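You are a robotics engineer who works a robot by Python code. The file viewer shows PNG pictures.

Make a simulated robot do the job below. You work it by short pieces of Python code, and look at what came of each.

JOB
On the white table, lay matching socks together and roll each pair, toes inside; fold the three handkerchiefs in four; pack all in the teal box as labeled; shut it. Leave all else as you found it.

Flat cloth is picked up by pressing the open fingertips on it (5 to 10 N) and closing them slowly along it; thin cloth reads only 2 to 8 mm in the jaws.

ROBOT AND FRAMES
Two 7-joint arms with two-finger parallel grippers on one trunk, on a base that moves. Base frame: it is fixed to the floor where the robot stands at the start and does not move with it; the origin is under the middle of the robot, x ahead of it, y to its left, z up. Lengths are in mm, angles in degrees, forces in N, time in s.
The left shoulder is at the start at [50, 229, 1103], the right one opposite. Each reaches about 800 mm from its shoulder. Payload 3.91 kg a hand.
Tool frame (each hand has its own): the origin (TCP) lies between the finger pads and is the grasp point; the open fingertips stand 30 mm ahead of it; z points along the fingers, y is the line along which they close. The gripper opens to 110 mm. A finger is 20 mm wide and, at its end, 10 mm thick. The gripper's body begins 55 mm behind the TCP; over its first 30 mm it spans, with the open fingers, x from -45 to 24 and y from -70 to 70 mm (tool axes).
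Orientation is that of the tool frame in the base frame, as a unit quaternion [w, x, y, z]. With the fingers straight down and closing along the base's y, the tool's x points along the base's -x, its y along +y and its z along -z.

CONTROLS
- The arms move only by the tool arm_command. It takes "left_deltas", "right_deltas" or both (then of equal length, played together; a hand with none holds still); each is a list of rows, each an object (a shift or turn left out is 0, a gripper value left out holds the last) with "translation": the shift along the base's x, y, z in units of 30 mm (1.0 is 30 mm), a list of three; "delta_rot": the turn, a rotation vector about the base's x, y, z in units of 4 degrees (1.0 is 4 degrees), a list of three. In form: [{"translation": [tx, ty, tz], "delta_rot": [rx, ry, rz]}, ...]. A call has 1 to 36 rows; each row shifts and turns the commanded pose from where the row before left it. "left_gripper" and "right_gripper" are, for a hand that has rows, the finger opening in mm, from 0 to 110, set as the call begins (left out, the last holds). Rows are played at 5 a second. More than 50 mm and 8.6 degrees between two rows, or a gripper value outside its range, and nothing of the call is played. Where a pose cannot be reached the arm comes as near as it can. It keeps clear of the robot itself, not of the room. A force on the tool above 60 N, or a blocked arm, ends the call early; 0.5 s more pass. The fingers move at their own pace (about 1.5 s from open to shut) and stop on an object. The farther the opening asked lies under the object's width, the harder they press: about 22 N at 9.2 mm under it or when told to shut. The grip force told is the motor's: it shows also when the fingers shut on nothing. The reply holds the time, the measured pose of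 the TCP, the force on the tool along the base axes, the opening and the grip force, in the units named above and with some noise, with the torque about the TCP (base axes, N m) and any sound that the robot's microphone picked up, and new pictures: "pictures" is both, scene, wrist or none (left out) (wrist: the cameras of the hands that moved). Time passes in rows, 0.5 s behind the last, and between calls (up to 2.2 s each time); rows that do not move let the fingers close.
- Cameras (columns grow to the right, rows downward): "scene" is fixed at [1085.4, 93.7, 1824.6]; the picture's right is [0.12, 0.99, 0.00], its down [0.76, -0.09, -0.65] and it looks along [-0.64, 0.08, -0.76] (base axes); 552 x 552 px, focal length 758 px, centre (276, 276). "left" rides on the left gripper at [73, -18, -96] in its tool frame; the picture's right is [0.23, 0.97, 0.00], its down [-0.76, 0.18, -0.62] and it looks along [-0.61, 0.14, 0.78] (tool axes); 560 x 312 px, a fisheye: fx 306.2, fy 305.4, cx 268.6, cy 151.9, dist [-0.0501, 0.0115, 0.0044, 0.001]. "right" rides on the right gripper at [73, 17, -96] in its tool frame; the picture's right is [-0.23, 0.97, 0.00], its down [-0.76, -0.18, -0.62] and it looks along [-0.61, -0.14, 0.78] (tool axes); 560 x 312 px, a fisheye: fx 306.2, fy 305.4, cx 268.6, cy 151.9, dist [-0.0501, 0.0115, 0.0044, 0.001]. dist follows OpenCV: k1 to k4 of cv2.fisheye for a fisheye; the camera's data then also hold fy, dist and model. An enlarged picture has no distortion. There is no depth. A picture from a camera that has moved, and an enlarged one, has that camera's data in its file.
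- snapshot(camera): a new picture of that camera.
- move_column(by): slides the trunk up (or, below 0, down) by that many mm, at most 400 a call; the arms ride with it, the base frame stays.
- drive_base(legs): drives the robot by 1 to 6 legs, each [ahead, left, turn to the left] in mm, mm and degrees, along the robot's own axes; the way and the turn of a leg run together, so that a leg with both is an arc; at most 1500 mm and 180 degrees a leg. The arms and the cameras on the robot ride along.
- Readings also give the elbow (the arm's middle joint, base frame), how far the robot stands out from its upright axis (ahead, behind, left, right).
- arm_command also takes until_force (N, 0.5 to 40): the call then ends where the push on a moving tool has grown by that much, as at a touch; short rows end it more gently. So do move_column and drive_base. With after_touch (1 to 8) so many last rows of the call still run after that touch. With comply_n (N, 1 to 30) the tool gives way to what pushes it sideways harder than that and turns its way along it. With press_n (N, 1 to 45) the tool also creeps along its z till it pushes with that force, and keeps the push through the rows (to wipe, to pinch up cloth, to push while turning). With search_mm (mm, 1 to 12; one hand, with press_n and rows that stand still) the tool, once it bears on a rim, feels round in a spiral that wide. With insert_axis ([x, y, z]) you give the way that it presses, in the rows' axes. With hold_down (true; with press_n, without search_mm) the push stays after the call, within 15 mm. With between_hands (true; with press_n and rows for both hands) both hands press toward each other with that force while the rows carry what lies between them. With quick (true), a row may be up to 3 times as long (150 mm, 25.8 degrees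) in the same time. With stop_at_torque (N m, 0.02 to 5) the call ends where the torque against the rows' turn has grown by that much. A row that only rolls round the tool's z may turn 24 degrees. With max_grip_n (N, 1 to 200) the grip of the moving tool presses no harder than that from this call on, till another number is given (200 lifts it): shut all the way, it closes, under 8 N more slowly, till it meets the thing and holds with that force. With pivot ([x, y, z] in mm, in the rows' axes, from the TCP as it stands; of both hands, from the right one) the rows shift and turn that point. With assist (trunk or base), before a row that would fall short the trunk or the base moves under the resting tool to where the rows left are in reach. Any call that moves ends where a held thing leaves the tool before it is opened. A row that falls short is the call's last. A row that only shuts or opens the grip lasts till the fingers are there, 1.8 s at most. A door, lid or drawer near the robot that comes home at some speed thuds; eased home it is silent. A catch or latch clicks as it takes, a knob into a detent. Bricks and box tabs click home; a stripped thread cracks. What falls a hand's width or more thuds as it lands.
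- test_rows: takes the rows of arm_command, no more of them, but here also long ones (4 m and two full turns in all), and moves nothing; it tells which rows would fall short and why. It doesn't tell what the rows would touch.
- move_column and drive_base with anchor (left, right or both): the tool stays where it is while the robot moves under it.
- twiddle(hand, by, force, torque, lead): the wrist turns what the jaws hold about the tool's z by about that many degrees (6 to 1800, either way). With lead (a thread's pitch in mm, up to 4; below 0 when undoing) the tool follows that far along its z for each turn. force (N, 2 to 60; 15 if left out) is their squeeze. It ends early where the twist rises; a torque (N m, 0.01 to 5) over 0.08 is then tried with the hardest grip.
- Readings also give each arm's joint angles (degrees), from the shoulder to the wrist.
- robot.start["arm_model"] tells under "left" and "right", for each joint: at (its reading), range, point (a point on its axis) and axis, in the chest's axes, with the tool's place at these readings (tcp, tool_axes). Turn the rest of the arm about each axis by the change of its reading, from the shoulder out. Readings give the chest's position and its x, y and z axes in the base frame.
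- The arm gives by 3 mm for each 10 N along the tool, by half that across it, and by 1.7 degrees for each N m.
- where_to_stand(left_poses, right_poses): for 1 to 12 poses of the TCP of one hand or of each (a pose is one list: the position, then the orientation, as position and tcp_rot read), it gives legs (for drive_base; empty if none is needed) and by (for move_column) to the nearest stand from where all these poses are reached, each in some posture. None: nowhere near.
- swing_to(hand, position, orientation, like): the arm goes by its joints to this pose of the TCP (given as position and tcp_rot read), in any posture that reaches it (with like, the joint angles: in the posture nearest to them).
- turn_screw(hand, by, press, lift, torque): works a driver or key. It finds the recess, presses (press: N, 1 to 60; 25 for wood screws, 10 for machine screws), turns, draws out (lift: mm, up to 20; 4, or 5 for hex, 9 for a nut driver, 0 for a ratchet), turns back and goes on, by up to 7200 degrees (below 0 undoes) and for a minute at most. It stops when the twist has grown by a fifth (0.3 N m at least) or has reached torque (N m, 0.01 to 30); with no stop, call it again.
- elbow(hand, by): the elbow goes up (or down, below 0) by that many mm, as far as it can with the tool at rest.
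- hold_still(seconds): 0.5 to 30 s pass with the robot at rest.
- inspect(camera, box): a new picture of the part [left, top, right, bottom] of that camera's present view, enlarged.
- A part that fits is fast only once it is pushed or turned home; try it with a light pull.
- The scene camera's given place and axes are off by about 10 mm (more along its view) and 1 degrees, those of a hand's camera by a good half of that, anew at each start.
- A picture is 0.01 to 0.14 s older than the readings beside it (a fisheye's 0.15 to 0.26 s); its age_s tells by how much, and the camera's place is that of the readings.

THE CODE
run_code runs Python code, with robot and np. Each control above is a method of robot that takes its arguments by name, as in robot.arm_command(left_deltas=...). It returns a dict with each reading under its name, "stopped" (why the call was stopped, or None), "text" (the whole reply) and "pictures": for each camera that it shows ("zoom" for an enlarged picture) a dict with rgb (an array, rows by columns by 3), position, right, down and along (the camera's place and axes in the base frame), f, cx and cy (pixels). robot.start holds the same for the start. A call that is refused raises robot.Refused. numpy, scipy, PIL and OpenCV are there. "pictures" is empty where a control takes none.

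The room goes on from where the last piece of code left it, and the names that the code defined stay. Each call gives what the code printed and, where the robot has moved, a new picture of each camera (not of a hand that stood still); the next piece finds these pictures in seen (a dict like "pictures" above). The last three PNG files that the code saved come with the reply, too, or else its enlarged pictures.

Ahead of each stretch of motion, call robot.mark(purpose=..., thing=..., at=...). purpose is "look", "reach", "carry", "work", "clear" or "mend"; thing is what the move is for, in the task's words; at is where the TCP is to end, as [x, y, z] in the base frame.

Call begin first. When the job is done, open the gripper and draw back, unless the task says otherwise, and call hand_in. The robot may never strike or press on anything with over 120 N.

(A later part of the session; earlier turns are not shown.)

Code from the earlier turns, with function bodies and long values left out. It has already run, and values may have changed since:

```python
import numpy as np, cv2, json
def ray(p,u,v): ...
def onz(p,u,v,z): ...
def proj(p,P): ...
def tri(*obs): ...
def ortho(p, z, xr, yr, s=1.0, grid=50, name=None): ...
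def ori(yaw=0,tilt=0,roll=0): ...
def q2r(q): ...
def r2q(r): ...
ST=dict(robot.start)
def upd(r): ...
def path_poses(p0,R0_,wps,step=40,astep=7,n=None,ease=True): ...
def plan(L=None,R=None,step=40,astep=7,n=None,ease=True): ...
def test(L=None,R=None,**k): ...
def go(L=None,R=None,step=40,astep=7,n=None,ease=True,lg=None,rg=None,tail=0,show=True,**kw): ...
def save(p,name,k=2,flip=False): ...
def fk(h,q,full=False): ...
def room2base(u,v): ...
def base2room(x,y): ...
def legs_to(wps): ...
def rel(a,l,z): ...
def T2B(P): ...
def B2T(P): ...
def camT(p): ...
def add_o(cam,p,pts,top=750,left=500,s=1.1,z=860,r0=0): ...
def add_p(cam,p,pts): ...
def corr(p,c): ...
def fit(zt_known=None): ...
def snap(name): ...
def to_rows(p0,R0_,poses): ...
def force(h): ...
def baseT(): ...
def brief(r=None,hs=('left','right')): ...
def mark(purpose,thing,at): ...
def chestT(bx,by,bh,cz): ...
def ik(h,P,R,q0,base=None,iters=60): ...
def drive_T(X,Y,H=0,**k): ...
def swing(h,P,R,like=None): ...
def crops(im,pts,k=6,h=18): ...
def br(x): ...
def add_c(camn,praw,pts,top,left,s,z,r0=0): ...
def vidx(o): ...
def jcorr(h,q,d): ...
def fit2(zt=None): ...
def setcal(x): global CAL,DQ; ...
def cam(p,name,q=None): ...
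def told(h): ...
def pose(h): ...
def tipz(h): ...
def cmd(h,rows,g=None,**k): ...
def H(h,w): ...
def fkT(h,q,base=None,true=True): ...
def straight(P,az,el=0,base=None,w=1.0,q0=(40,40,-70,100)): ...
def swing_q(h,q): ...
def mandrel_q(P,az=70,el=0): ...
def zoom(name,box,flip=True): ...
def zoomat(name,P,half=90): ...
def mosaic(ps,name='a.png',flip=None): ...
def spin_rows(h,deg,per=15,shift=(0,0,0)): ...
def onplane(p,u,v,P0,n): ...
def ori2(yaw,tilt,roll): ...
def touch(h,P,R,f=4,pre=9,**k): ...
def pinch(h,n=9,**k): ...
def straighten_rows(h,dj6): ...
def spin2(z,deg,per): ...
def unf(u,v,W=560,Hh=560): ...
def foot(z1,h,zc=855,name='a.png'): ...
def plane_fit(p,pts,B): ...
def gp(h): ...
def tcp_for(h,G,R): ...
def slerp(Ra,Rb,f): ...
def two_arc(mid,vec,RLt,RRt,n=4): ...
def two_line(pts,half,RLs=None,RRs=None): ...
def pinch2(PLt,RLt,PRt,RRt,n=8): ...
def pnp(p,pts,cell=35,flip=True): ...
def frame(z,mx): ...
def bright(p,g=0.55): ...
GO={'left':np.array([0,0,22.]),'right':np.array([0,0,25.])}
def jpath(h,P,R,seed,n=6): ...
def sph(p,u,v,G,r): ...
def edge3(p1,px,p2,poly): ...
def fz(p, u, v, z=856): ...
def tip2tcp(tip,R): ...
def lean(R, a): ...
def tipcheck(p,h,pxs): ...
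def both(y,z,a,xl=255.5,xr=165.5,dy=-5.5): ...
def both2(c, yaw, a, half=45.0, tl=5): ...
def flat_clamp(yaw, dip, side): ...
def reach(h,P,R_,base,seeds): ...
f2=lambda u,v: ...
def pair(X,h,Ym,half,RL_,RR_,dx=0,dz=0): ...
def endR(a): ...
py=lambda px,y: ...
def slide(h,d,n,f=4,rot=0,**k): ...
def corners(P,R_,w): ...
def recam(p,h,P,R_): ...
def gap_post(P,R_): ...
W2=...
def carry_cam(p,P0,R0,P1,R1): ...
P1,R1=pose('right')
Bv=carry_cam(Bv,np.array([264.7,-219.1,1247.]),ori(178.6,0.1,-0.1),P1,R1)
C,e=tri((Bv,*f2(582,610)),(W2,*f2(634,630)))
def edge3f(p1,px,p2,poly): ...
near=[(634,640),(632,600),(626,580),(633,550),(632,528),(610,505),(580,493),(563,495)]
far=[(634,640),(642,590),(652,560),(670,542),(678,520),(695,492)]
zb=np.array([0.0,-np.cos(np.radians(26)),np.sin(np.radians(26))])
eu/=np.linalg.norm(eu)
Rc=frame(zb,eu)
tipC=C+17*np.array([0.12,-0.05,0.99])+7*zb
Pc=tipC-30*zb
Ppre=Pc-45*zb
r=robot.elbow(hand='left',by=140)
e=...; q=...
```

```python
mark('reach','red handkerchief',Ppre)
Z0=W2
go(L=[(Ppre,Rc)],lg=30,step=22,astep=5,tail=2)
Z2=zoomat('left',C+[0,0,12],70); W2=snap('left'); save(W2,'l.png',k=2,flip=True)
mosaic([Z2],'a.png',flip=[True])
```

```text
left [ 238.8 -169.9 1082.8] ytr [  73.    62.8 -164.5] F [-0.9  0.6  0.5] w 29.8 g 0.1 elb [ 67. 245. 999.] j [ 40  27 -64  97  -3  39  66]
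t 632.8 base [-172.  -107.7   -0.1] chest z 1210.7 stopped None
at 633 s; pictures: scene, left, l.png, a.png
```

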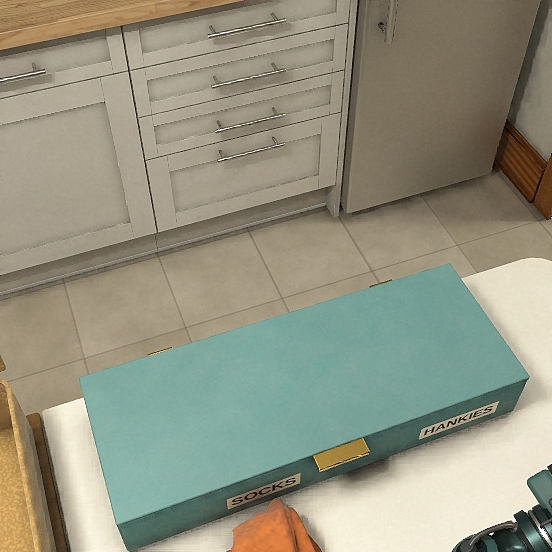

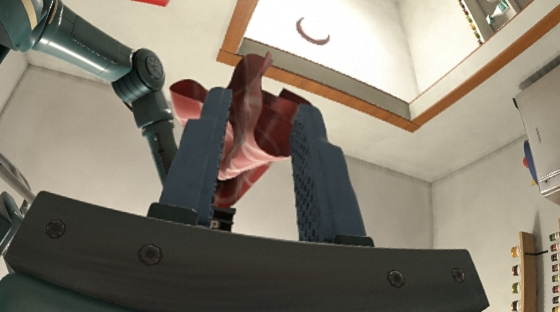

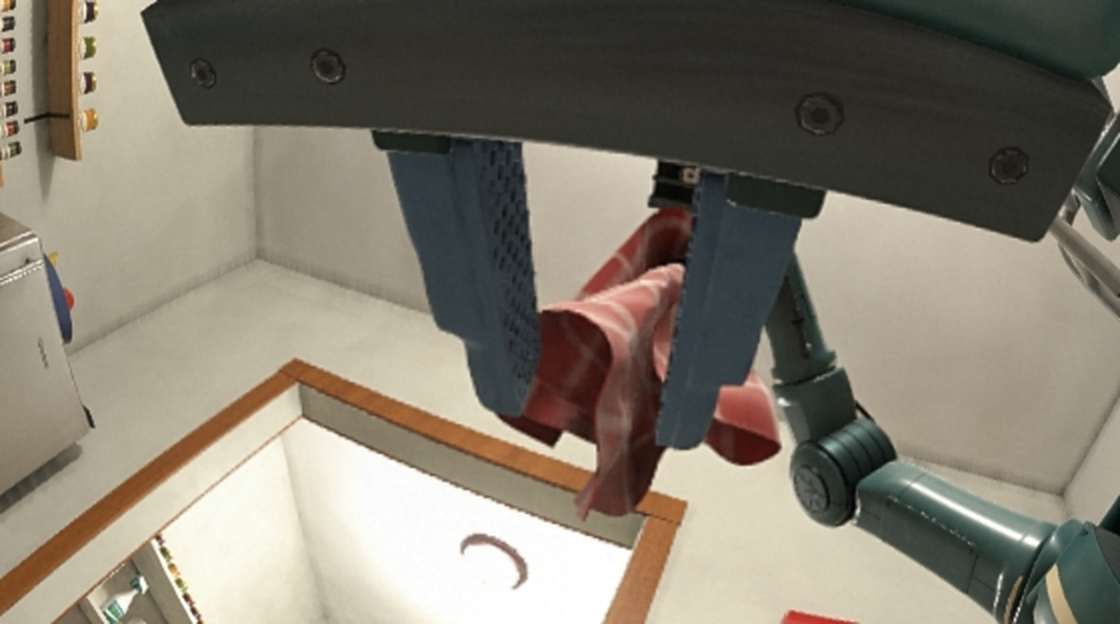

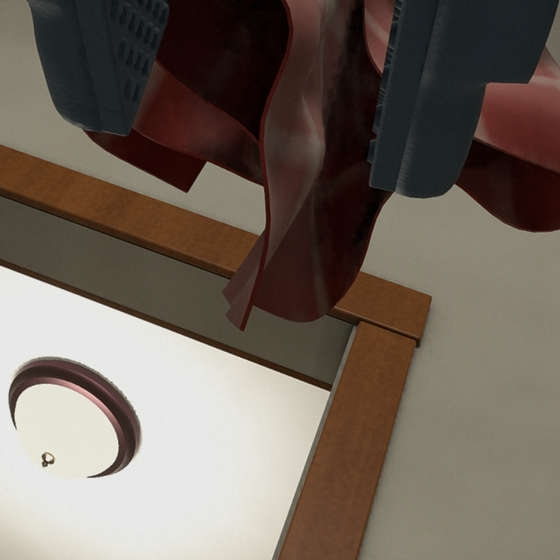

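```python
P,R_=pose('left')
for obs in ([(Bv,*f2(582,610))],[(Z0,*f2(634,630))],[(Bv,*f2(582,610)),(Z0,*f2(634,630))]):
    Q,e=tri((Z2,*unf(243,331)),*obs); print(np.round(Q,1),e,np.round(R_.inv().apply(Q-P),1))
nearZ=[(243,331),(258,280),(267,220),(262,140),(278,80),(292,20)]
for px in [(566,590),(558,560),(550,535)]:
    best=min(((lambda r:(max(r[1]),tuple(np.round(R_.inv().apply(r[0]-P),1))))(tri((Bv,*f2(*px)),(Z2,*unf(*(np.array(nearZ[i])*(1-f)+np.array(nearZ[i+1])*f))))) for i in range(5) for f in np.linspace(0,1,15)))
    print('near',best)
print('planned',np.round(R_.inv().apply(Pc-P),1))
```

```text
[ 235.1 -232.  1095. ] [1.9, 1.9] [16.7 -1.8 61.1]
[ 236.8 -242.5 1102.5] [0.0, 0.0] [14.4 -0.5 73.9]
[ 235.6 -232.  1096.5] [3.1, 1.4, 2.6] [15.3 -1.5 61.8]
near (0.1, (np.float64(2.4), np.float64(-1.2), np.float64(54.1)))
near (0.1, (np.float64(-15.2), np.float64(1.8), np.float64(52.1)))
near (0.0, (np.float64(-29.7), np.float64(1.7), np.float64(50.5)))
planned [-1.2 -1.2 45.7]
at 633 s; pictures: none, as the robot has not moved
```

```python
Pc=P+R_.apply([3.5,-0.5,42])
mark('reach','red handkerchief',Pc)
go(L=[(Pc,R_)],lg=24,step=11,tail=1)
Z1=zoomat('left',Pc+R_.apply([0,0,25]),60)
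cmd('left',[{}]*3,g=0); brief(hs=('left',))
Z2=zoomat('left',Pc+R_.apply([0,0,25]),60)
mosaic([bright(Z1),bright(Z2)],'a.png',flip=[True,True])
```

```text
left [ 238.  -209.6 1098.1] ytr [  73.2   62.9 -164.6] F [-0.7  0.7  0.1] w 23.7 g 0.1 elb [ 83. 215. 998.] j [ 42  21 -65  96  -4  34  66]
t 634.3 base [-172.  -107.7   -0.1] chest z 1210.7 stopped None
left [ 237.9 -209.6 1098.2] ytr [  73.2   62.9 -164.6] F [-0.7  0.7  0.1] w 1.9 g 22.1 elb [ 83. 215. 998.] j [ 42  21 -65  96  -3  34  66]
t 635.5 base [-172.  -107.7   -0.1] chest z 1210.7 stopped None
at 636 s; pictures: scene, left, a.png
```

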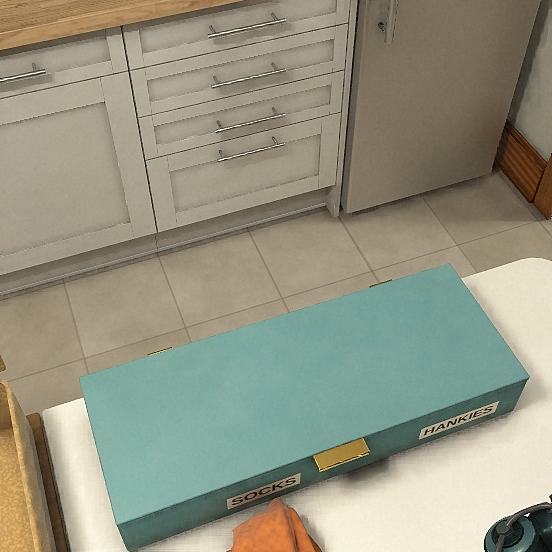

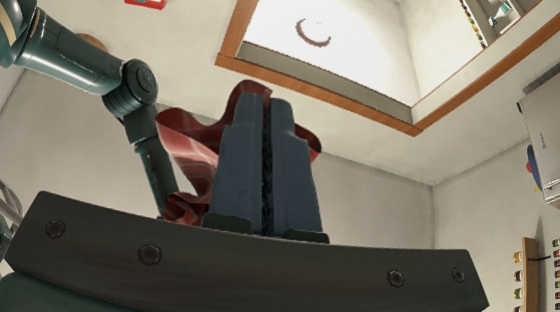

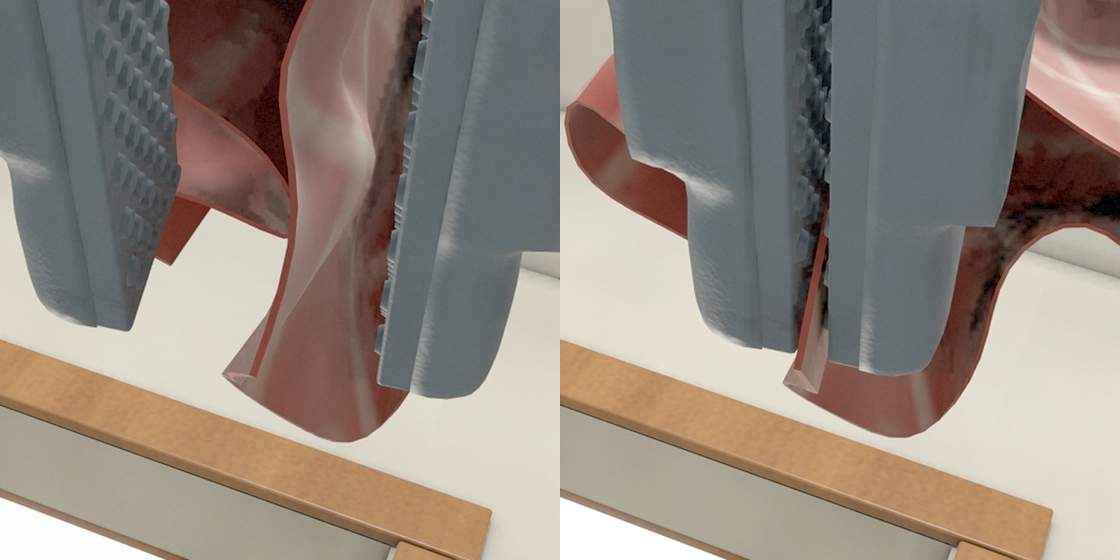

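```python
P,R_=pose('left'); nx=R_.apply([1,0,0])
for px in [(265,205),(238,370)]:
    print([np.round(R_.inv().apply(onplane(Z2,*unf(*px),P+x*nx,nx)-P),1) for x in (-20,-10,0,10,15)])
Zp=recam(Z1,'left',P,R_)
Q,e=tri((Z1,*unf(254,377)),(Bv,*f2(582,610))); print(np.round(R_.inv().apply(Q-P),1),e)
for px in [(566,590),(558,560)]:
    nearZ=[(254,377),(275,310),(293,230),(290,150),(284,70),(300,0)]
    best=min(((lambda r:(max(r[1]),tuple(np.round(R_.inv().apply(r[0]-P),1).tolist())))(tri((Bv,*f2(*px)),(Z1,*unf(*(np.array(nearZ[i])*(1-f)+np.array(nearZ[i+1])*f))))) for i in range(5) for f in np.linspace(0,1,15)))
    print(best)
```

```text
[array([-20. ,   5.7,  42.9]), array([-10. ,   3.5,  28. ]), array([ 0. ,  1.3, 13.1]), array([10. , -0.9, -1.8]), array([15. , -1.9, -9.2])]
[array([-20. ,   9.5,  87.9]), array([-10. ,   6.9,  68.1]), array([-0. ,  4.3, 48.4]), array([10. ,  1.7, 28.7]), array([15. ,  0.4, 18.8])]
[13.1 -1.5 19.1] [2.1, 2.1]
(0.1, (-1.3, -0.9, 11.8))
(0.1, (-19.0, 3.0, 9.6))
at 636 s; pictures: none, as the robot has not moved
```

```python
gl,gr=gp('left'),gp('right'); print(gl,gr,np.linalg.norm(gl-gr))
Rl0=pose('left')[1]
GL=[(238,-195,1135),(238,-150,1185),(238,-125,1235),(238,-130,1262)]
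GR=[(239,-270,1325),(239,-320,1290),(239,-335,1235),(239,-325,1180)]
RRs_=[ori(262,0),ori(240,0),ori(205,0),ori(170,0)]
RLs_=[slerp(Rl0,ori(-90,0),f) for f in (0.15,0.45,0.78,1)]
L=[(tcp_for('left',np.array(g,float),r),r) for g,r in zip(GL,RLs_)]; R=[(tcp_for('right',np.array(g,float),r),r) for g,r in zip(GR,RRs_)]
print([round(np.linalg.norm(np.array(a)-b)) for a,b in zip(GL,GR)])
for h,Wp in (('left',L),('right',R)):
    q=np.array(ST[h+'_joint angles'],float)
    for a,Ra in Wp:
        q,e,el=ik(h,a,Ra,q); print(h,np.round(q),round(e,2),np.round(el))
t=test(L=L,R=R)['text']; print(t)
```

```text
[ 238.  -229.4 1107.8] [ 238.9 -215.  1333.2] 225.8209419111622
[204, 200, 210, 212]
left [ 63.  36. -77. 108.  -6.  23.  83.] 0.01 [ 114.  287. 1096.]
left [ 120.   39. -114.  110.  -13.   30.  120.] 0.04 [ 103.  300. 1331.]
left [ 147.   17. -126.   92.  -18.   62.  138.] 0.0 [  53.  198. 1456.]
left [ 150.   -1. -127.   74.  -22.   86.  141.] 0.0 [  41.   98. 1474.]
right [ 143.   30. -107.   81.  -47.  109.  -31.] 0.08 [  50. -477. 1428.]
right [ 144.   39. -112.   89.  -50.  106.  -13.] 0.11 [  33. -518. 1409.]
right [ 144.   44. -118.   98.  -52.   98.   22.] 0.0 [  24. -539. 1395.]
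right [ 144.   43. -126.  105.  -53.   87.   58.] 0.04 [  27. -538. 1395.]
20 rows: every row is in reach
every row is in reach
at 636 s; pictures: scene
```

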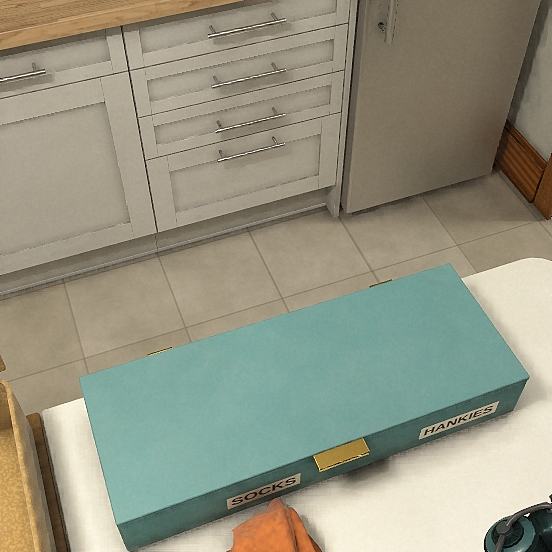

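```python
mark('work','red handkerchief',L[-1][0])
go(L=L,R=R,step=25,astep=7)
R2=[((228,-375,1170),ori(130,20)),((205,-380,1085),ori(85,55))]
t=test(R=R2)['text']; print(t)
mark('reach','red handkerchief',R2[-1][0])
cmd('right',[{}]*2,g=30)
if 'every row' in t:
    go(R=R2,rg=80,step=30,astep=8,tail=5)
W1=snap('right'); save(W1,'r.png',k=2,flip=True)
Z1=zoomat('right',(238,-130,1040),110); Z2=zoomat('left',(238,-125,1040),62)
mosaic([Z1,Z2],'a.png',flip=[True,True])
```

```text
left [ 233.7 -135.1 1289.1] ytr [-89.8   1.4  -1.6] F [0.  0.9 0.3] w 1.9 g 21.7 elb [  45.   97. 1471.] j [ 149   -1 -125   73  -23   88  142]
right [ 240.6 -324.7 1201.3] ytr [169.6  -0.3   0.5] F [ 0.2 -0.1  0.3] w 2.1 g 22.0 elb [  29. -537. 1394.] j [ 143   43 -125  105  -54   87   59]
t 640.0 base [-172.  -107.7   -0.1] chest z 1210.9 stopped None
18 rows: every row is in reach
every row is in reach
right [ 204.6 -380.7 1083.3] ytr [85.8 54.3 -0.9] F [ 2.2 -0.8 -1.4] w 80.2 g 0.1 elb [ -86. -647. 1219.] j [ 122   86 -127  113  -38   61  105]
t 646.0 base [-172.  -107.7   -0.1] chest z 1210.5 stopped None
at 647 s; pictures: scene, right, left, r.png, a.png
```

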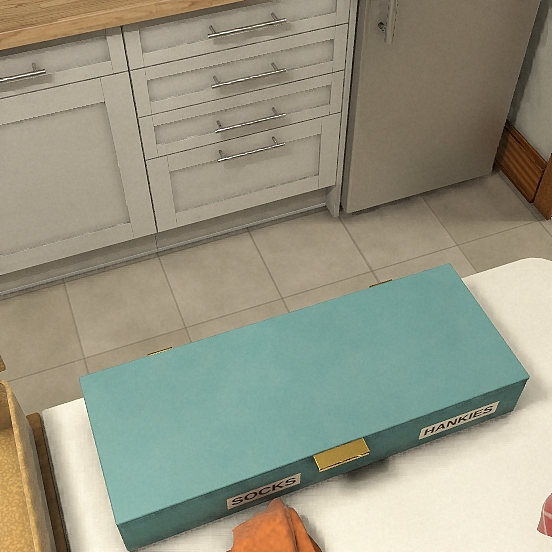

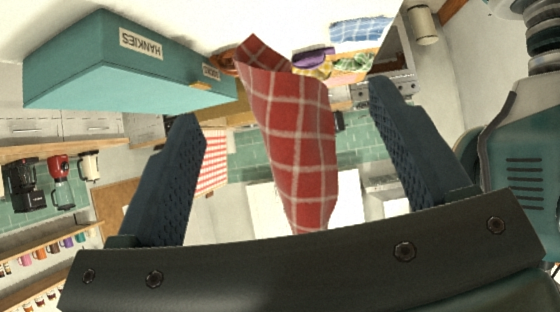

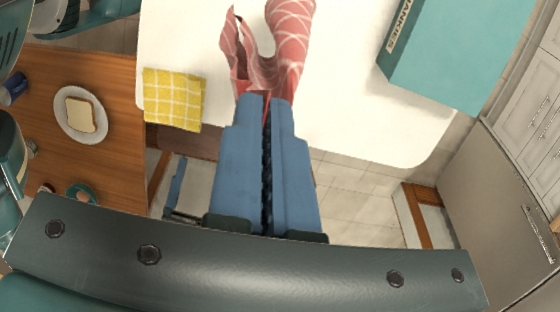

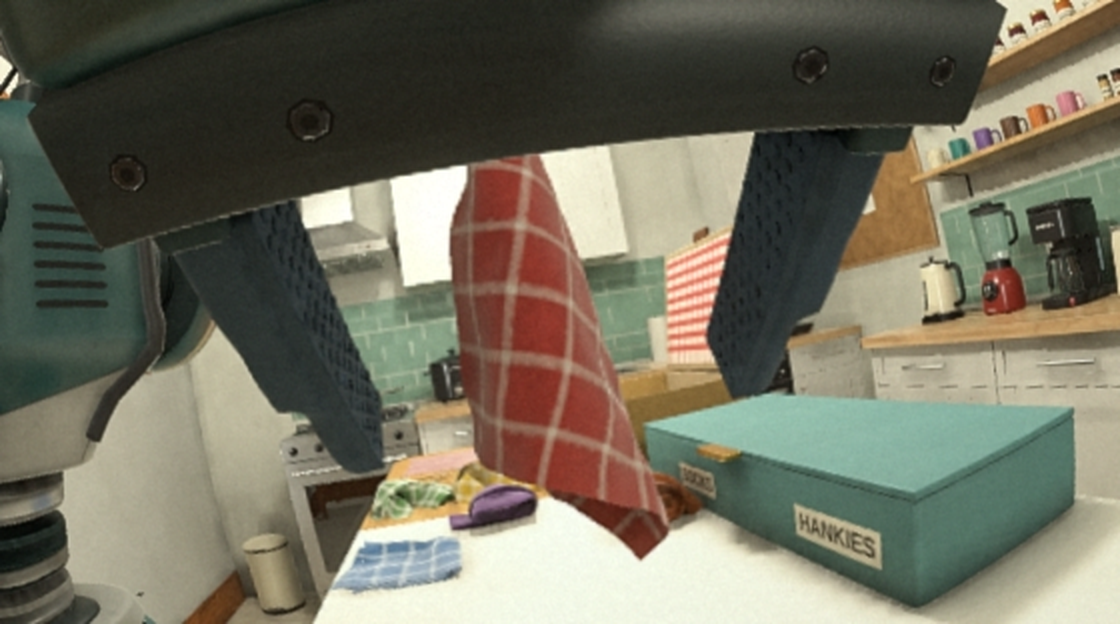

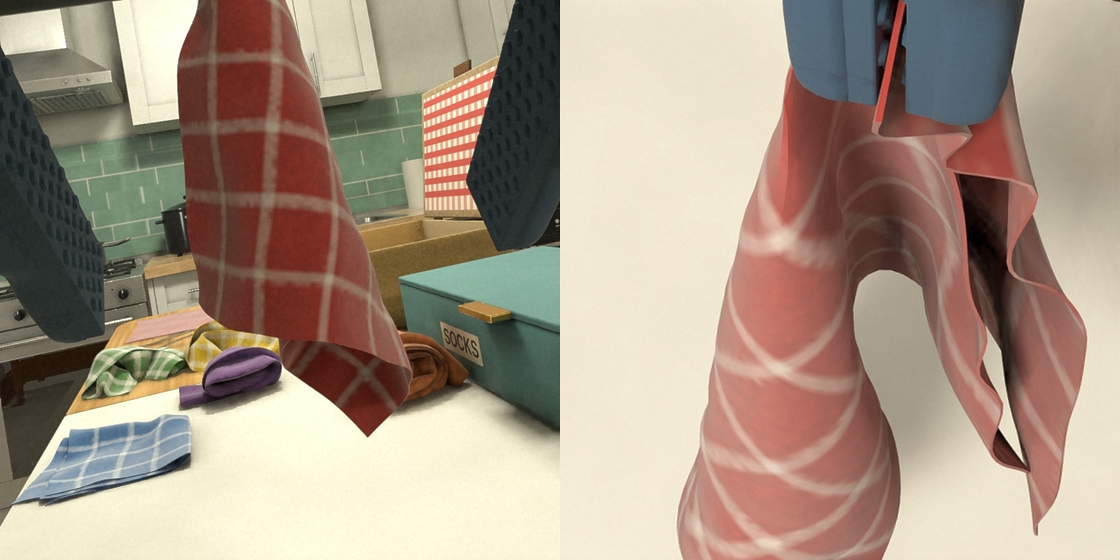

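```python
L=[((236,-128,1290),ori(-150,0)),((238,-120,1290),ori(-210,0)),((240,-112,1290),ori(-262,0))]
R=[((225,-350,1060),ori(86,66))]
t=test(L=L,R=R)['text']; print(t)
if 'every row' in t:
    mark('work','red handkerchief',L[-1][0])
    go(L=L,R=R,rg=60,step=30,astep=8,tail=6)
    Z1=zoomat('right',(255,-160,1050),90); Z2=zoomat('left',(255,-150,1040),55)
    mosaic([Z1,Z2],'a.png',flip=[True,True])
```

```text
30 rows: every row is in reach
every row is in reach
left [ 241.4 -110.4 1289.2] ytr [98.4 -2.5  0.9] F [0.1 0.9 0.3] w 1.9 g 22.3 elb [ 122.  158. 1399.] j [128  11 -92  76 -54 102 -13]
right [ 224.8 -349.5 1061.5] ytr [86.7 66.4 -0.9] F [ 2.4 -1.  -2. ] w 60.3 g 0.0 elb [ -52. -641. 1222.] j [ 106   80 -123  109  -20   54   86]
t 653.8 base [-172.  -107.7   -0.1] chest z 1211.4 stopped None
at 655 s; pictures: scene, right, left, a.png
```

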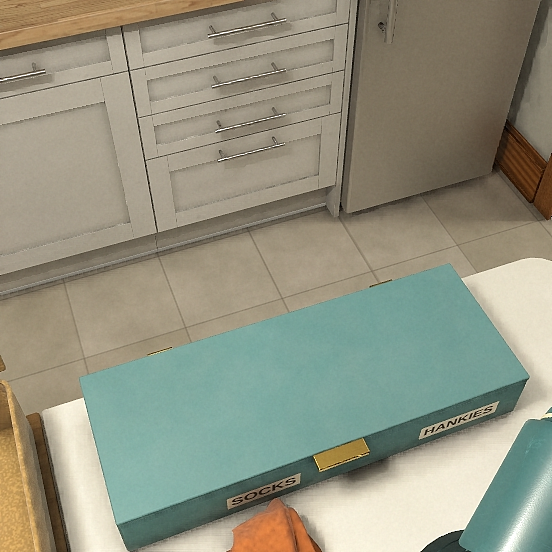

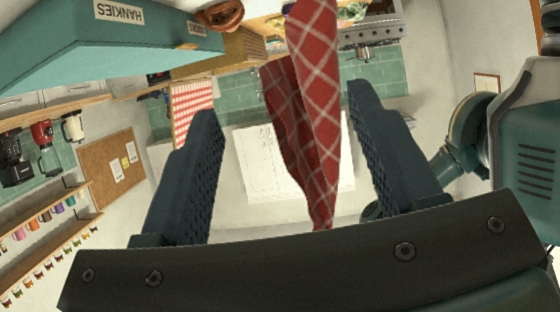

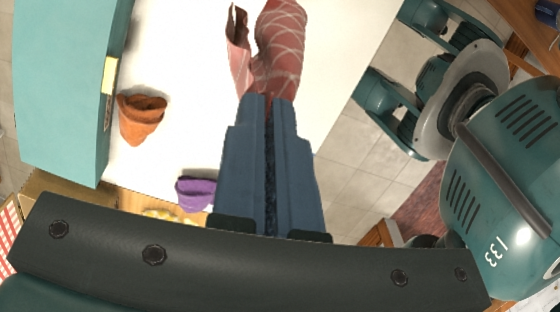

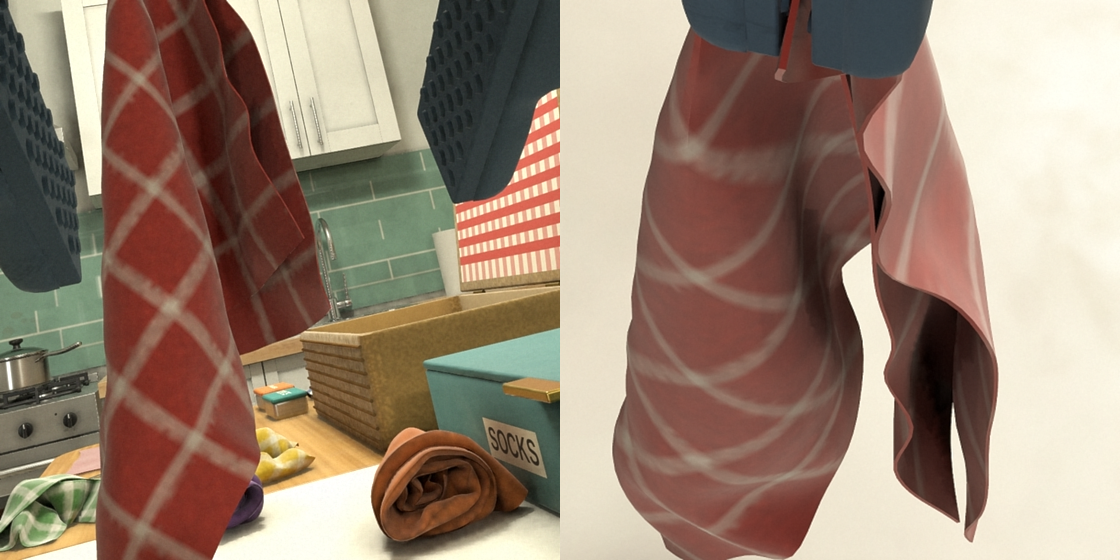

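```python
Cz,e=tri((Z1,*unf(328,305)),(Z2,*unf(410,541))); print('outer',Cz,e)
Ce,e=tri((Z1,*unf(305,238)),(Z2,*unf(398,521))); print('inner',Ce,e)
print('swap',tri((Z1,*unf(328,305)),(Z2,*unf(398,521))),tri((Z1,*unf(305,238)),(Z2,*unf(410,541))))
Z3=zoomat('right',(Cz+Ce)/2,40); Z4=zoomat('left',(Cz+Ce)/2+[0,12,0],26)
mosaic([bright(Z3,0.7),bright(Z4,0.8)],'a.png',flip=[True,True])
```

```text
outer [ 276.9 -120.  1027.9] [0.9, 0.9]
inner [ 272.6 -121.6 1056.2] [0.7, 0.7]
swap (array([ 275.1, -117.4, 1027.9]), [1.3, 1.3]) (array([ 274.2, -123.9, 1056.1]), [2.8, 2.8])
at 655 s; pictures: a.png
```

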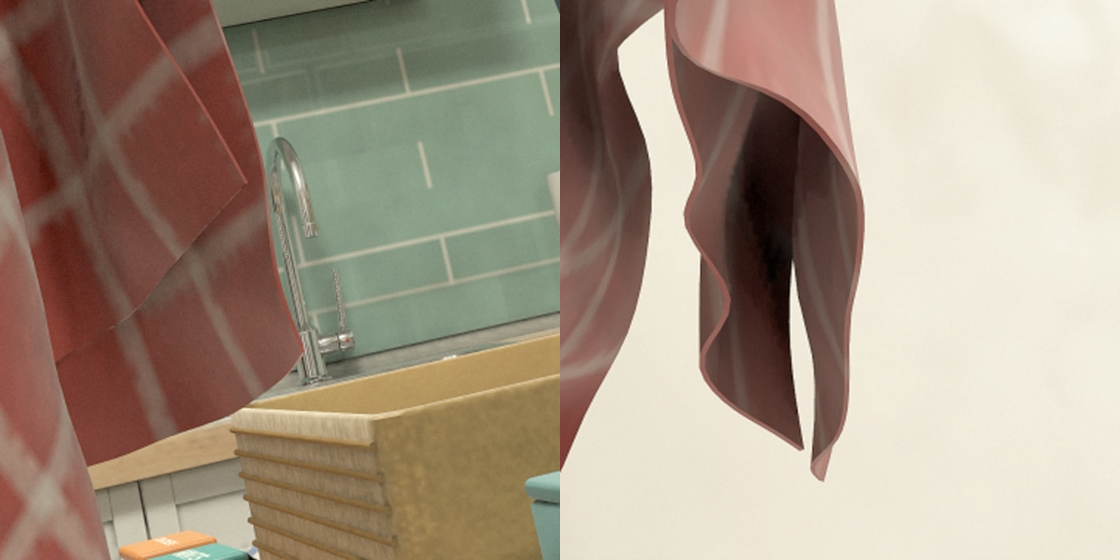

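```python
botO=[(262,480),(250,462),(252,400),(245,330),(232,262)]
for px in [(280,380),(245,408),(170,437),(95,463)]: print('outer bottom',edge3(Z3,px,Z4,botO))
upO=[(262,480),(283,410),(292,300),(302,220),(290,160),(240,110)]
for px in [(288,320),(277,260),(265,180),(240,90),(212,10)]: print('outer edge',edge3(Z3,px,Z4,upO))
botI=[(242,448),(232,370),(232,262)]
for px in [(215,215),(170,270),(115,327),(58,360)]: print('inner bottom',edge3(Z3,px,Z4,botI))
print(tri((Z3,*unf(303,353)),(Z4,*unf(262,480))),tri((Z3,*unf(246,182)),(Z4,*unf(242,448))))
```

```text
outer bottom (0.0, array([ 274., -110., 1023.]), array([252., 403.]))
outer bottom (0.0, array([ 269.,  -98., 1019.]), array([243., 319.]))
outer bottom (4.4, array([ 260.,  -89., 1017.]), array([232., 262.]))
outer bottom (11.5, array([ 253.,  -88., 1015.]), array([232., 262.]))
outer edge (0.0, array([ 278., -108., 1033.]), array([284., 393.]))
outer edge (0.0, array([ 277., -110., 1043.]), array([284., 393.]))
outer edge (0.1, array([ 277., -116., 1057.]), array([282., 414.]))
outer edge (0.0, array([ 276., -115., 1074.]), array([285., 381.]))
outer edge (0.0, array([ 275., -112., 1089.]), array([289., 335.]))
inner bottom (0.0, array([ 268., -109., 1053.]), array([232., 347.]))
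inner bottom (2.1, array([ 262.,  -96., 1046.]), array([232., 262.]))
inner bottom (7.9, array([ 257.,  -93., 1038.]), array([232., 262.]))
inner bottom (13.4, array([ 251.,  -92., 1034.]), array([232., 262.]))
(array([ 277.3, -119.8, 1026.8]), [0.8, 0.8]) (array([ 272.9, -121.7, 1057. ]), [0.5, 0.5])
at 655 s; pictures: none, as the robot has not moved
```

```python
C=np.array([277.3,-119.8,1026.8])
az,dip=110,17
zb=np.array([np.cos(np.radians(az))*np.cos(np.radians(dip)),np.sin(np.radians(az))*np.cos(np.radians(dip)),-np.sin(np.radians(dip))])
eu=np.array([0,0,1.]); eu-=(eu@zb)*zb; eu/=np.linalg.norm(eu)
Rc=frame(zb,eu); tipC=C+18*zb+10*eu
Pc=tipC-30*zb; Ppre=Pc-42*zb
t=test(R=[(Ppre,Rc),(Pc,Rc)])['text']; print(t)
if 'every row' in t:
    mark('reach','red handkerchief',Ppre)
    go(R=[(Ppre,Rc)],rg=26,step=25,astep=6,tail=2)
    Z0=Z3
    Z1=zoomat('right',C+[0,0,10],65); Z2=zoomat('left',C+[0,-10,8],40)
    mosaic([bright(Z1,0.7),Z2],'a.png',flip=[True,True])
```

```text
8 rows: every row is in reach
every row is in reach
right [ 294.3 -164.8 1053.2] ytr [109.5  73.3   0.7] F [ 1.9 -1.  -2.7] w 26.2 g 0.1 elb [ 136. -511. 1211.] j [  91   37 -112   81   -4   63   75]
t 657.6 base [-172.  -107.7   -0.1] chest z 1211.8 stopped None
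at 658 s; pictures: scene, right, a.png
```

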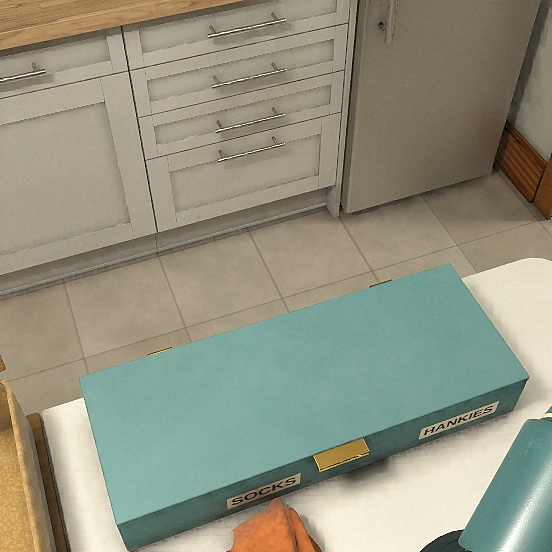

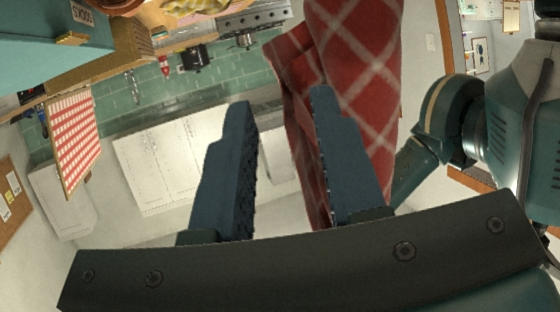

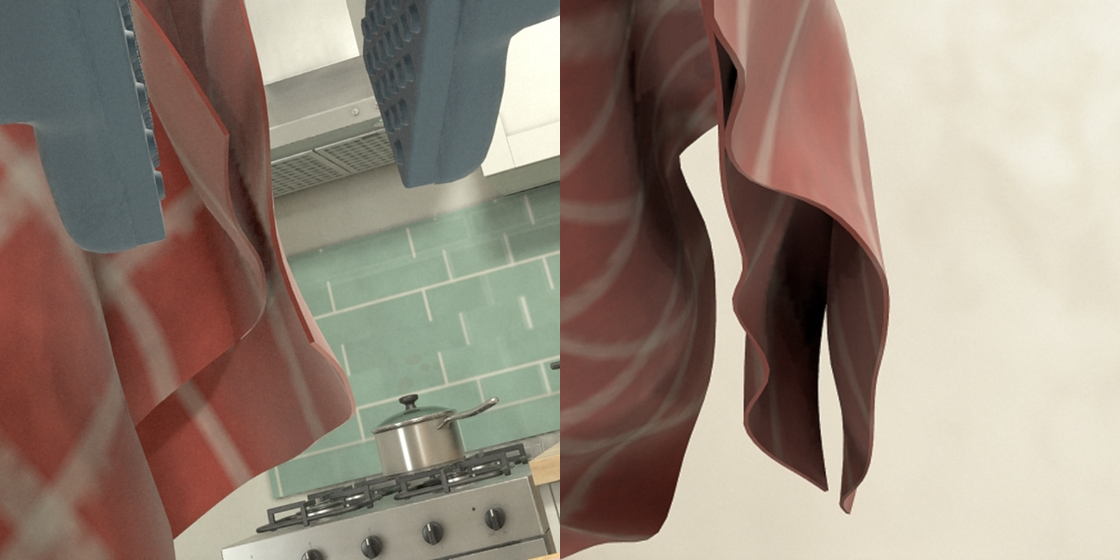

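```python
brief()
print(C,Pc,Rc.as_matrix().round(2))
s=snap('scene'); save(s,'a.png',k=2)
r_=snap('right'); save(r_,'b.png',k=2,flip=True)
Z3=zoomat('right',C,70); Z4=zoomat('left',C,50)
mosaic([Z3,Z4],'c.png')
```

```text
left [ 241.4 -110.3 1289.1] ytr [98.4 -2.5  0.9] F [0.2 1.  0.1] w 1.9 g 22.6 elb [ 122.  158. 1399.] j [128  11 -92  76 -54 102 -13]
right [ 294.3 -164.8 1053.2] ytr [109.5  73.3   0.7] F [ 1.9 -1.  -2.7] w 26.2 g 0.1 elb [ 136. -511. 1211.] j [  91   37 -112   81   -4   63   75]
t 657.6 base [-172.  -107.7   -0.1] chest z 1211.8 stopped None
[ 277.3 -119.8 1026.8] [ 280.2 -127.8 1039.9] [[ 0.1 -0.9 -0.3]
 [-0.3 -0.3  0.9]
 [-1.   0.  -0.3]]
at 658 s; pictures: a.png, b.png, c.png
```

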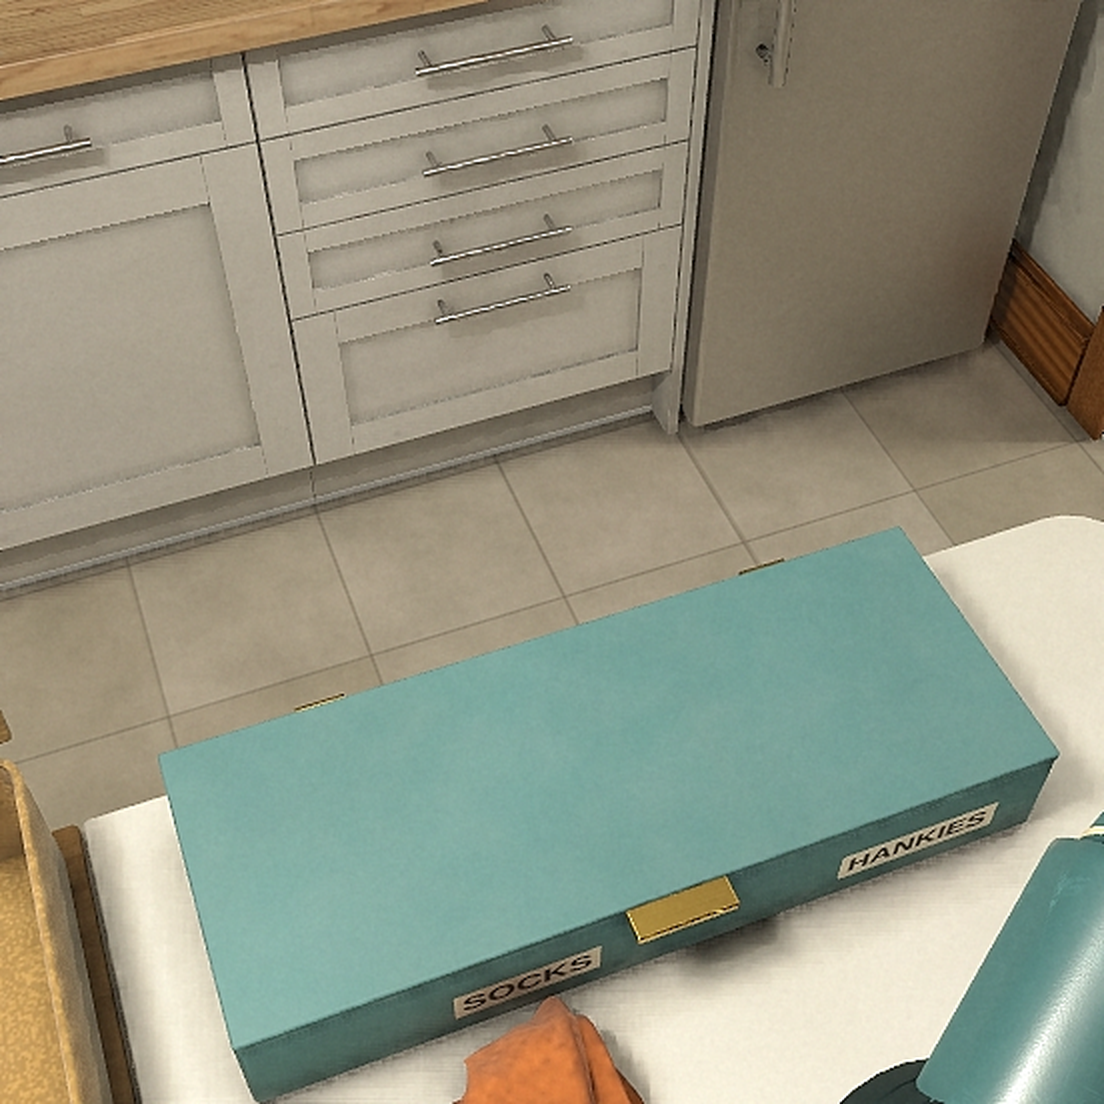

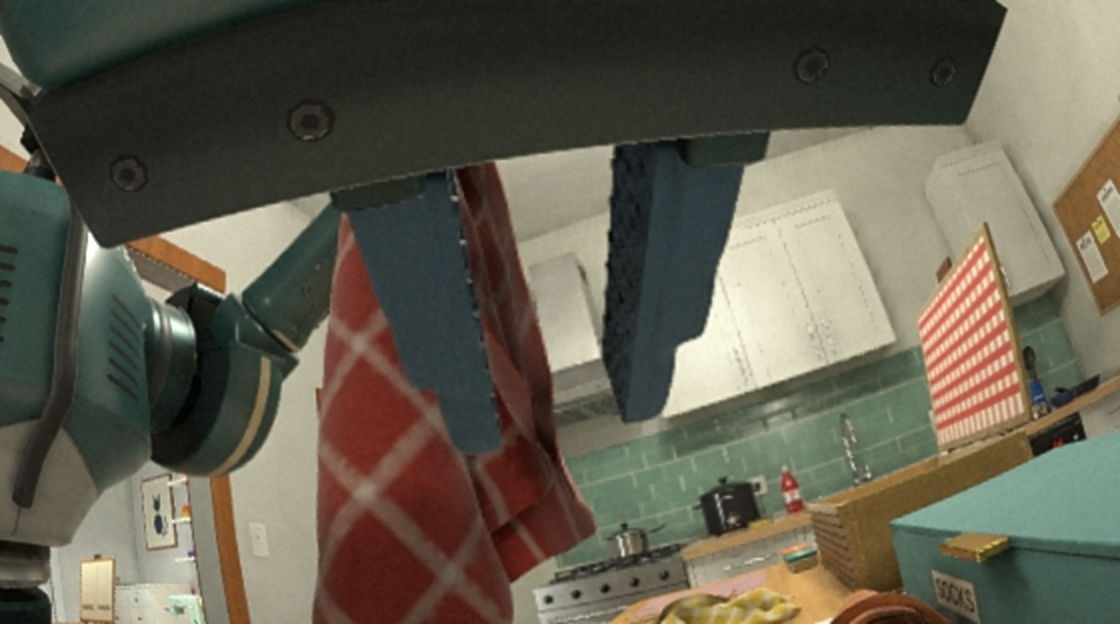

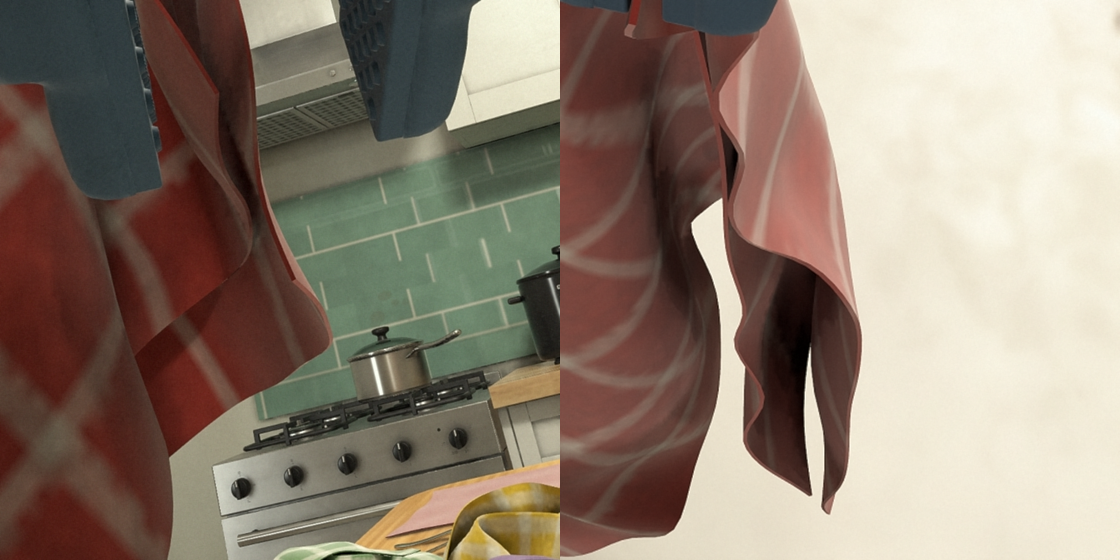

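```python
print(tri((Z0,*unf(303,353)),(Z1,*unf(310,342)),(Z3,*unf(293,281))))
print(tri((Z3,*unf(293,281)),(Z4,*unf(829-560,513))))
print('inner',tri((Z3,*unf(218,93)),(Z4,*unf(810-560,495))))
P,R=pose('right')
for nm,Q in (('C',C),('inner',np.array([273,-122,1057.]))):
    print(nm,'tool now',R.inv().apply(Q-P).round(1),'at Pc',Rc.inv().apply(Q-Pc).round(1))
Zb=zoomat('right',C+[0,0,15],45); Zc=zoomat('left',C,26)
mosaic([Zb,Zc],'a.png'); mosaic([Z0,Z1],'b.png')
print(GO)
```

```text
(array([ 277.4, -114.8, 1025.8]), [1.0, 0.4, 0.6])
(array([ 277.5, -117.1, 1025. ]), [0.5, 0.5])
inner (array([ 272.4, -120. , 1054.9]), [0.9, 0.9])
C tool now [11.5  0.4 53.6] at Pc [10.  0. 12.]
inner tool now [-17.3   5.3  44.4] at Pc [-18.7   4.8   2.6]
{'left': array([ 0.,  0., 22.]), 'right': array([ 0.,  0., 22.])}
at 658 s; pictures: a.png, b.png
```

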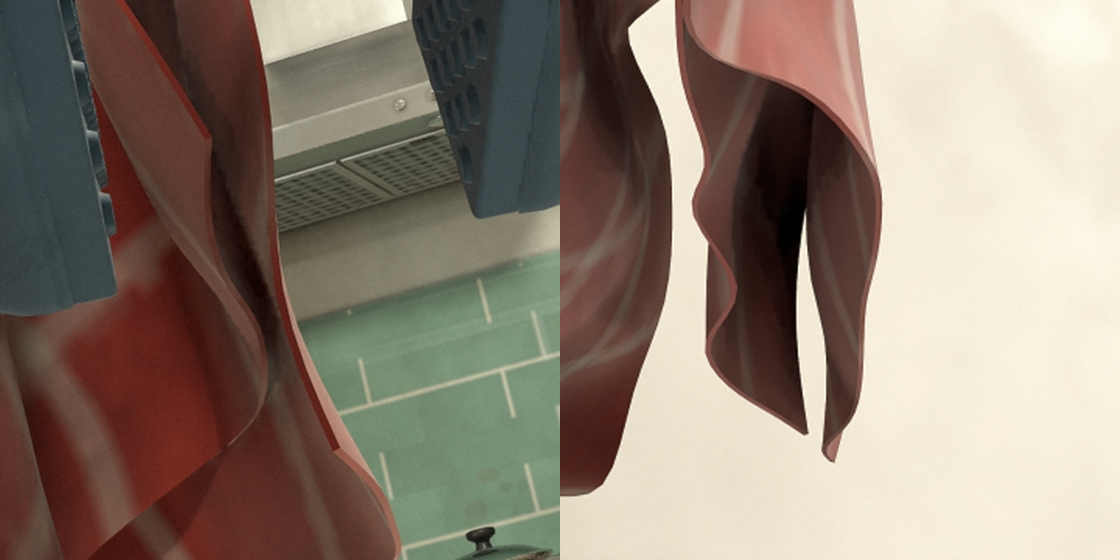

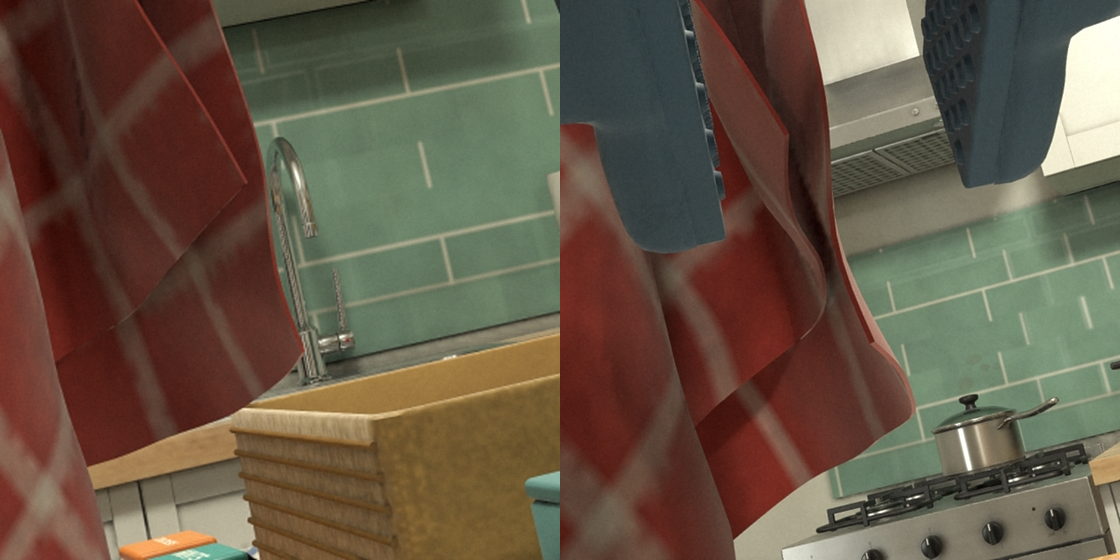

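```python
inner0=[(245,183),(210,225),(175,264),(140,305),(110,328)]
innerb=[(210,138),(211,180),(213,235),(235,275),(256,310),(266,350),(263,400),(248,425),(226,447),(180,483),(90,558)]
outer0=[(303,353),(290,374),(265,395),(240,408),(190,432),(130,455)]
outer3=[(293,281),(308,291),(325,315),(330,338),(320,352),(290,374),(255,394),(215,418),(168,455)]
up0=[(213,0),(240,70),(262,140),(272,220),(285,300)]
upb=[(238,0),(258,50),(271,110),(274,200),(278,280),(292,340),(315,400),(337,449)]
for nm,a,p2,b in (('inner',inner0,Zb,innerb),('outer',outer0,Z3,outer3),('up',up0,Zb,upb)):
    for u in a:
        try:
            res=edge3(Z0,unf(*u),p2,[unf(*v) for v in b]); Q=np.array(res[0]); print(nm,u,res,Rc.inv().apply(Q-Pc).round(1))
        except Exception as e: print(e); break
```

```text
inner (245, 183) (2.4, array([ 279., -116., 1025.]), array([349., 421.])) [928.6 216.5 511.2]
inner (210, 225) (0.0, array([ 283., -128., 1028.]), array([348., 392.])) [931.3 219.6 510.6]
inner (175, 264) (0.0, array([ 287., -142., 1034.]), array([334., 303.])) [931.3 219.6 510.6]
inner (140, 305) (0.0, array([ 290., -158., 1038.]), array([294., 198.])) [931.3 219.6 510.6]
inner (110, 328) (0.0, array([ 294., -164., 1041.]), array([310., 135.])) [931.3 219.6 510.6]
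outer (303, 353) (0.0, array([ 285.,  -63., 1056.]), array([366., 123.])) [931.3 219.6 510.6]
outer (290, 374) (0.0, array([ 290.,  -56., 1060.]), array([391., 104.])) [931.3 219.6 510.6]
outer (265, 395) (2.7, array([ 293.,  -67., 1060.]), array([391., 104.])) [928.2 216.1 511.3]
outer (240, 408) (4.4, array([ 295.,  -79., 1059.]), array([391., 104.])) [926.3 214.  511.8]
outer (190, 432) (7.4, array([ 299., -102., 1057.]), array([391., 104.])) [922.9 210.1 512.6]
outer (130, 455) (10.2, array([ 303., -128., 1054.]), array([391., 104.])) [919.8 206.5 513.4]
up (213, 0) (11.2, array([ 276., -135., 1005.]), array([321., 559.])) [918.6 205.2 513.7]
up (240, 70) (5.9, array([ 275., -123., 1011.]), array([321., 559.])) [924.6 212.  512.2]
up (262, 140) (0.2, array([ 274., -115., 1016.]), array([321., 559.])) [931.1 219.3 510.6]
up (272, 220) (0.1, array([ 275., -118., 1030.]), array([287., 411.])) [931.2 219.5 510.6]
up (285, 300) (0.0, array([ 276., -115., 1043.]), array([276., 257.])) [931.3 219.6 510.6]
at 658 s; pictures: none, as the robot has not moved
```

```python
for nm,a,p2,b in (('inner',inner0,Zb,innerb),('outer',outer0,Z3,outer3),('up',up0,Zb,upb)):
    for u in a:
        res=edge3(Z0,u,p2,b); Q=np.array(res[1]); print(nm,u,res,Rc.inv().apply(Q-Pc).round(1))
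```

```text
inner (245, 183) (0.8, array([ 273., -117., 1056.]), array([210., 138.])) [-19.1   3.1   7.4]
inner (210, 225) (0.0, array([ 268., -105., 1052.]), array([212., 209.])) [-19.1   3.7  21. ]
inner (175, 264) (0.0, array([ 263.,  -85., 1047.]), array([244., 290.])) [-20.3   1.5  42. ]
inner (140, 305) (0.1, array([ 258.,  -65., 1041.]), array([265., 363.])) [-20.6  -0.6  63.4]
inner (110, 328) (0.0, array([ 253.,  -54., 1038.]), array([261., 404.])) [-21.2   0.3  75.8]
outer (303, 353) (0.8, array([ 278., -115., 1026.]), array([293., 281.])) [ 9.5 -2.3 16.3]
outer (290, 374) (0.0, array([ 277., -104., 1024.]), array([311., 295.])) [ 8.3 -5.1 27.1]
outer (265, 395) (0.0, array([ 274.,  -88., 1020.]), array([326., 317.])) [ 7.4 -7.8 43.6]
outer (240, 408) (0.0, array([ 272.,  -76., 1019.]), array([328., 331.])) [  4.9 -10.   55.4]
outer (190, 432) (0.0, array([ 264.,  -59., 1016.]), array([317., 354.])) [ 2.3 -8.3 74.1]
outer (130, 455) (0.0, array([ 253.,  -44., 1013.]), array([288., 375.])) [-0.1 -3.1 92.1]
up (213, 0) (9.2, array([ 275.,  -95., 1085.]), array([238.,   0.])) [-52.7  -6.3  18. ]
up (240, 70) (3.5, array([ 277., -108., 1075.]), array([238.,   0.])) [-39.4  -3.8   8.6]
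up (262, 140) (0.1, array([ 278., -115., 1064.]), array([255.,  42.])) [-26.8  -2.3   5.2]
up (272, 220) (0.0, array([ 277., -115., 1050.]), array([274., 186.])) [-13.5  -1.4   9.6]
up (285, 300) (0.0, array([ 276., -116., 1036.]), array([291., 334.])) [ 0.  -0.1 13.2]
at 658 s; pictures: none, as the robot has not moved
```

```python
Pg=Pc+Rc.apply([1,-2,3])
mark('reach','red handkerchief',Pg)
go(R=[(Pg,Rc)],step=14,show=False)
Za=zoomat('right',Pg+Rc.apply([0,0,20]),60)
cmd('right',[{}]*3,g=0); brief()
Zb=zoomat('right',Pg+Rc.apply([0,0,20]),60)
mosaic([Za,Zb],'a.png')
```

```text
left [ 241.3 -110.4 1289.2] ytr [98.4 -2.5  0.9] F [0.1 0.9 0.2] w 1.9 g 21.8 elb [ 122.  158. 1399.] j [128  11 -92  76 -54 102 -13]
right [ 281.4 -125.2 1038.2] ytr [109.8  73.4   0.5] F [ 2.1 -1.  -2.6] w 1.9 g 21.9 elb [ 146. -493. 1201.] j [  89   33 -111   83   -4   57   75]
t 660.3 base [-172.  -107.7   -0.1] chest z 1211.8 stopped None
at 660 s; pictures: scene, right, a.png
```

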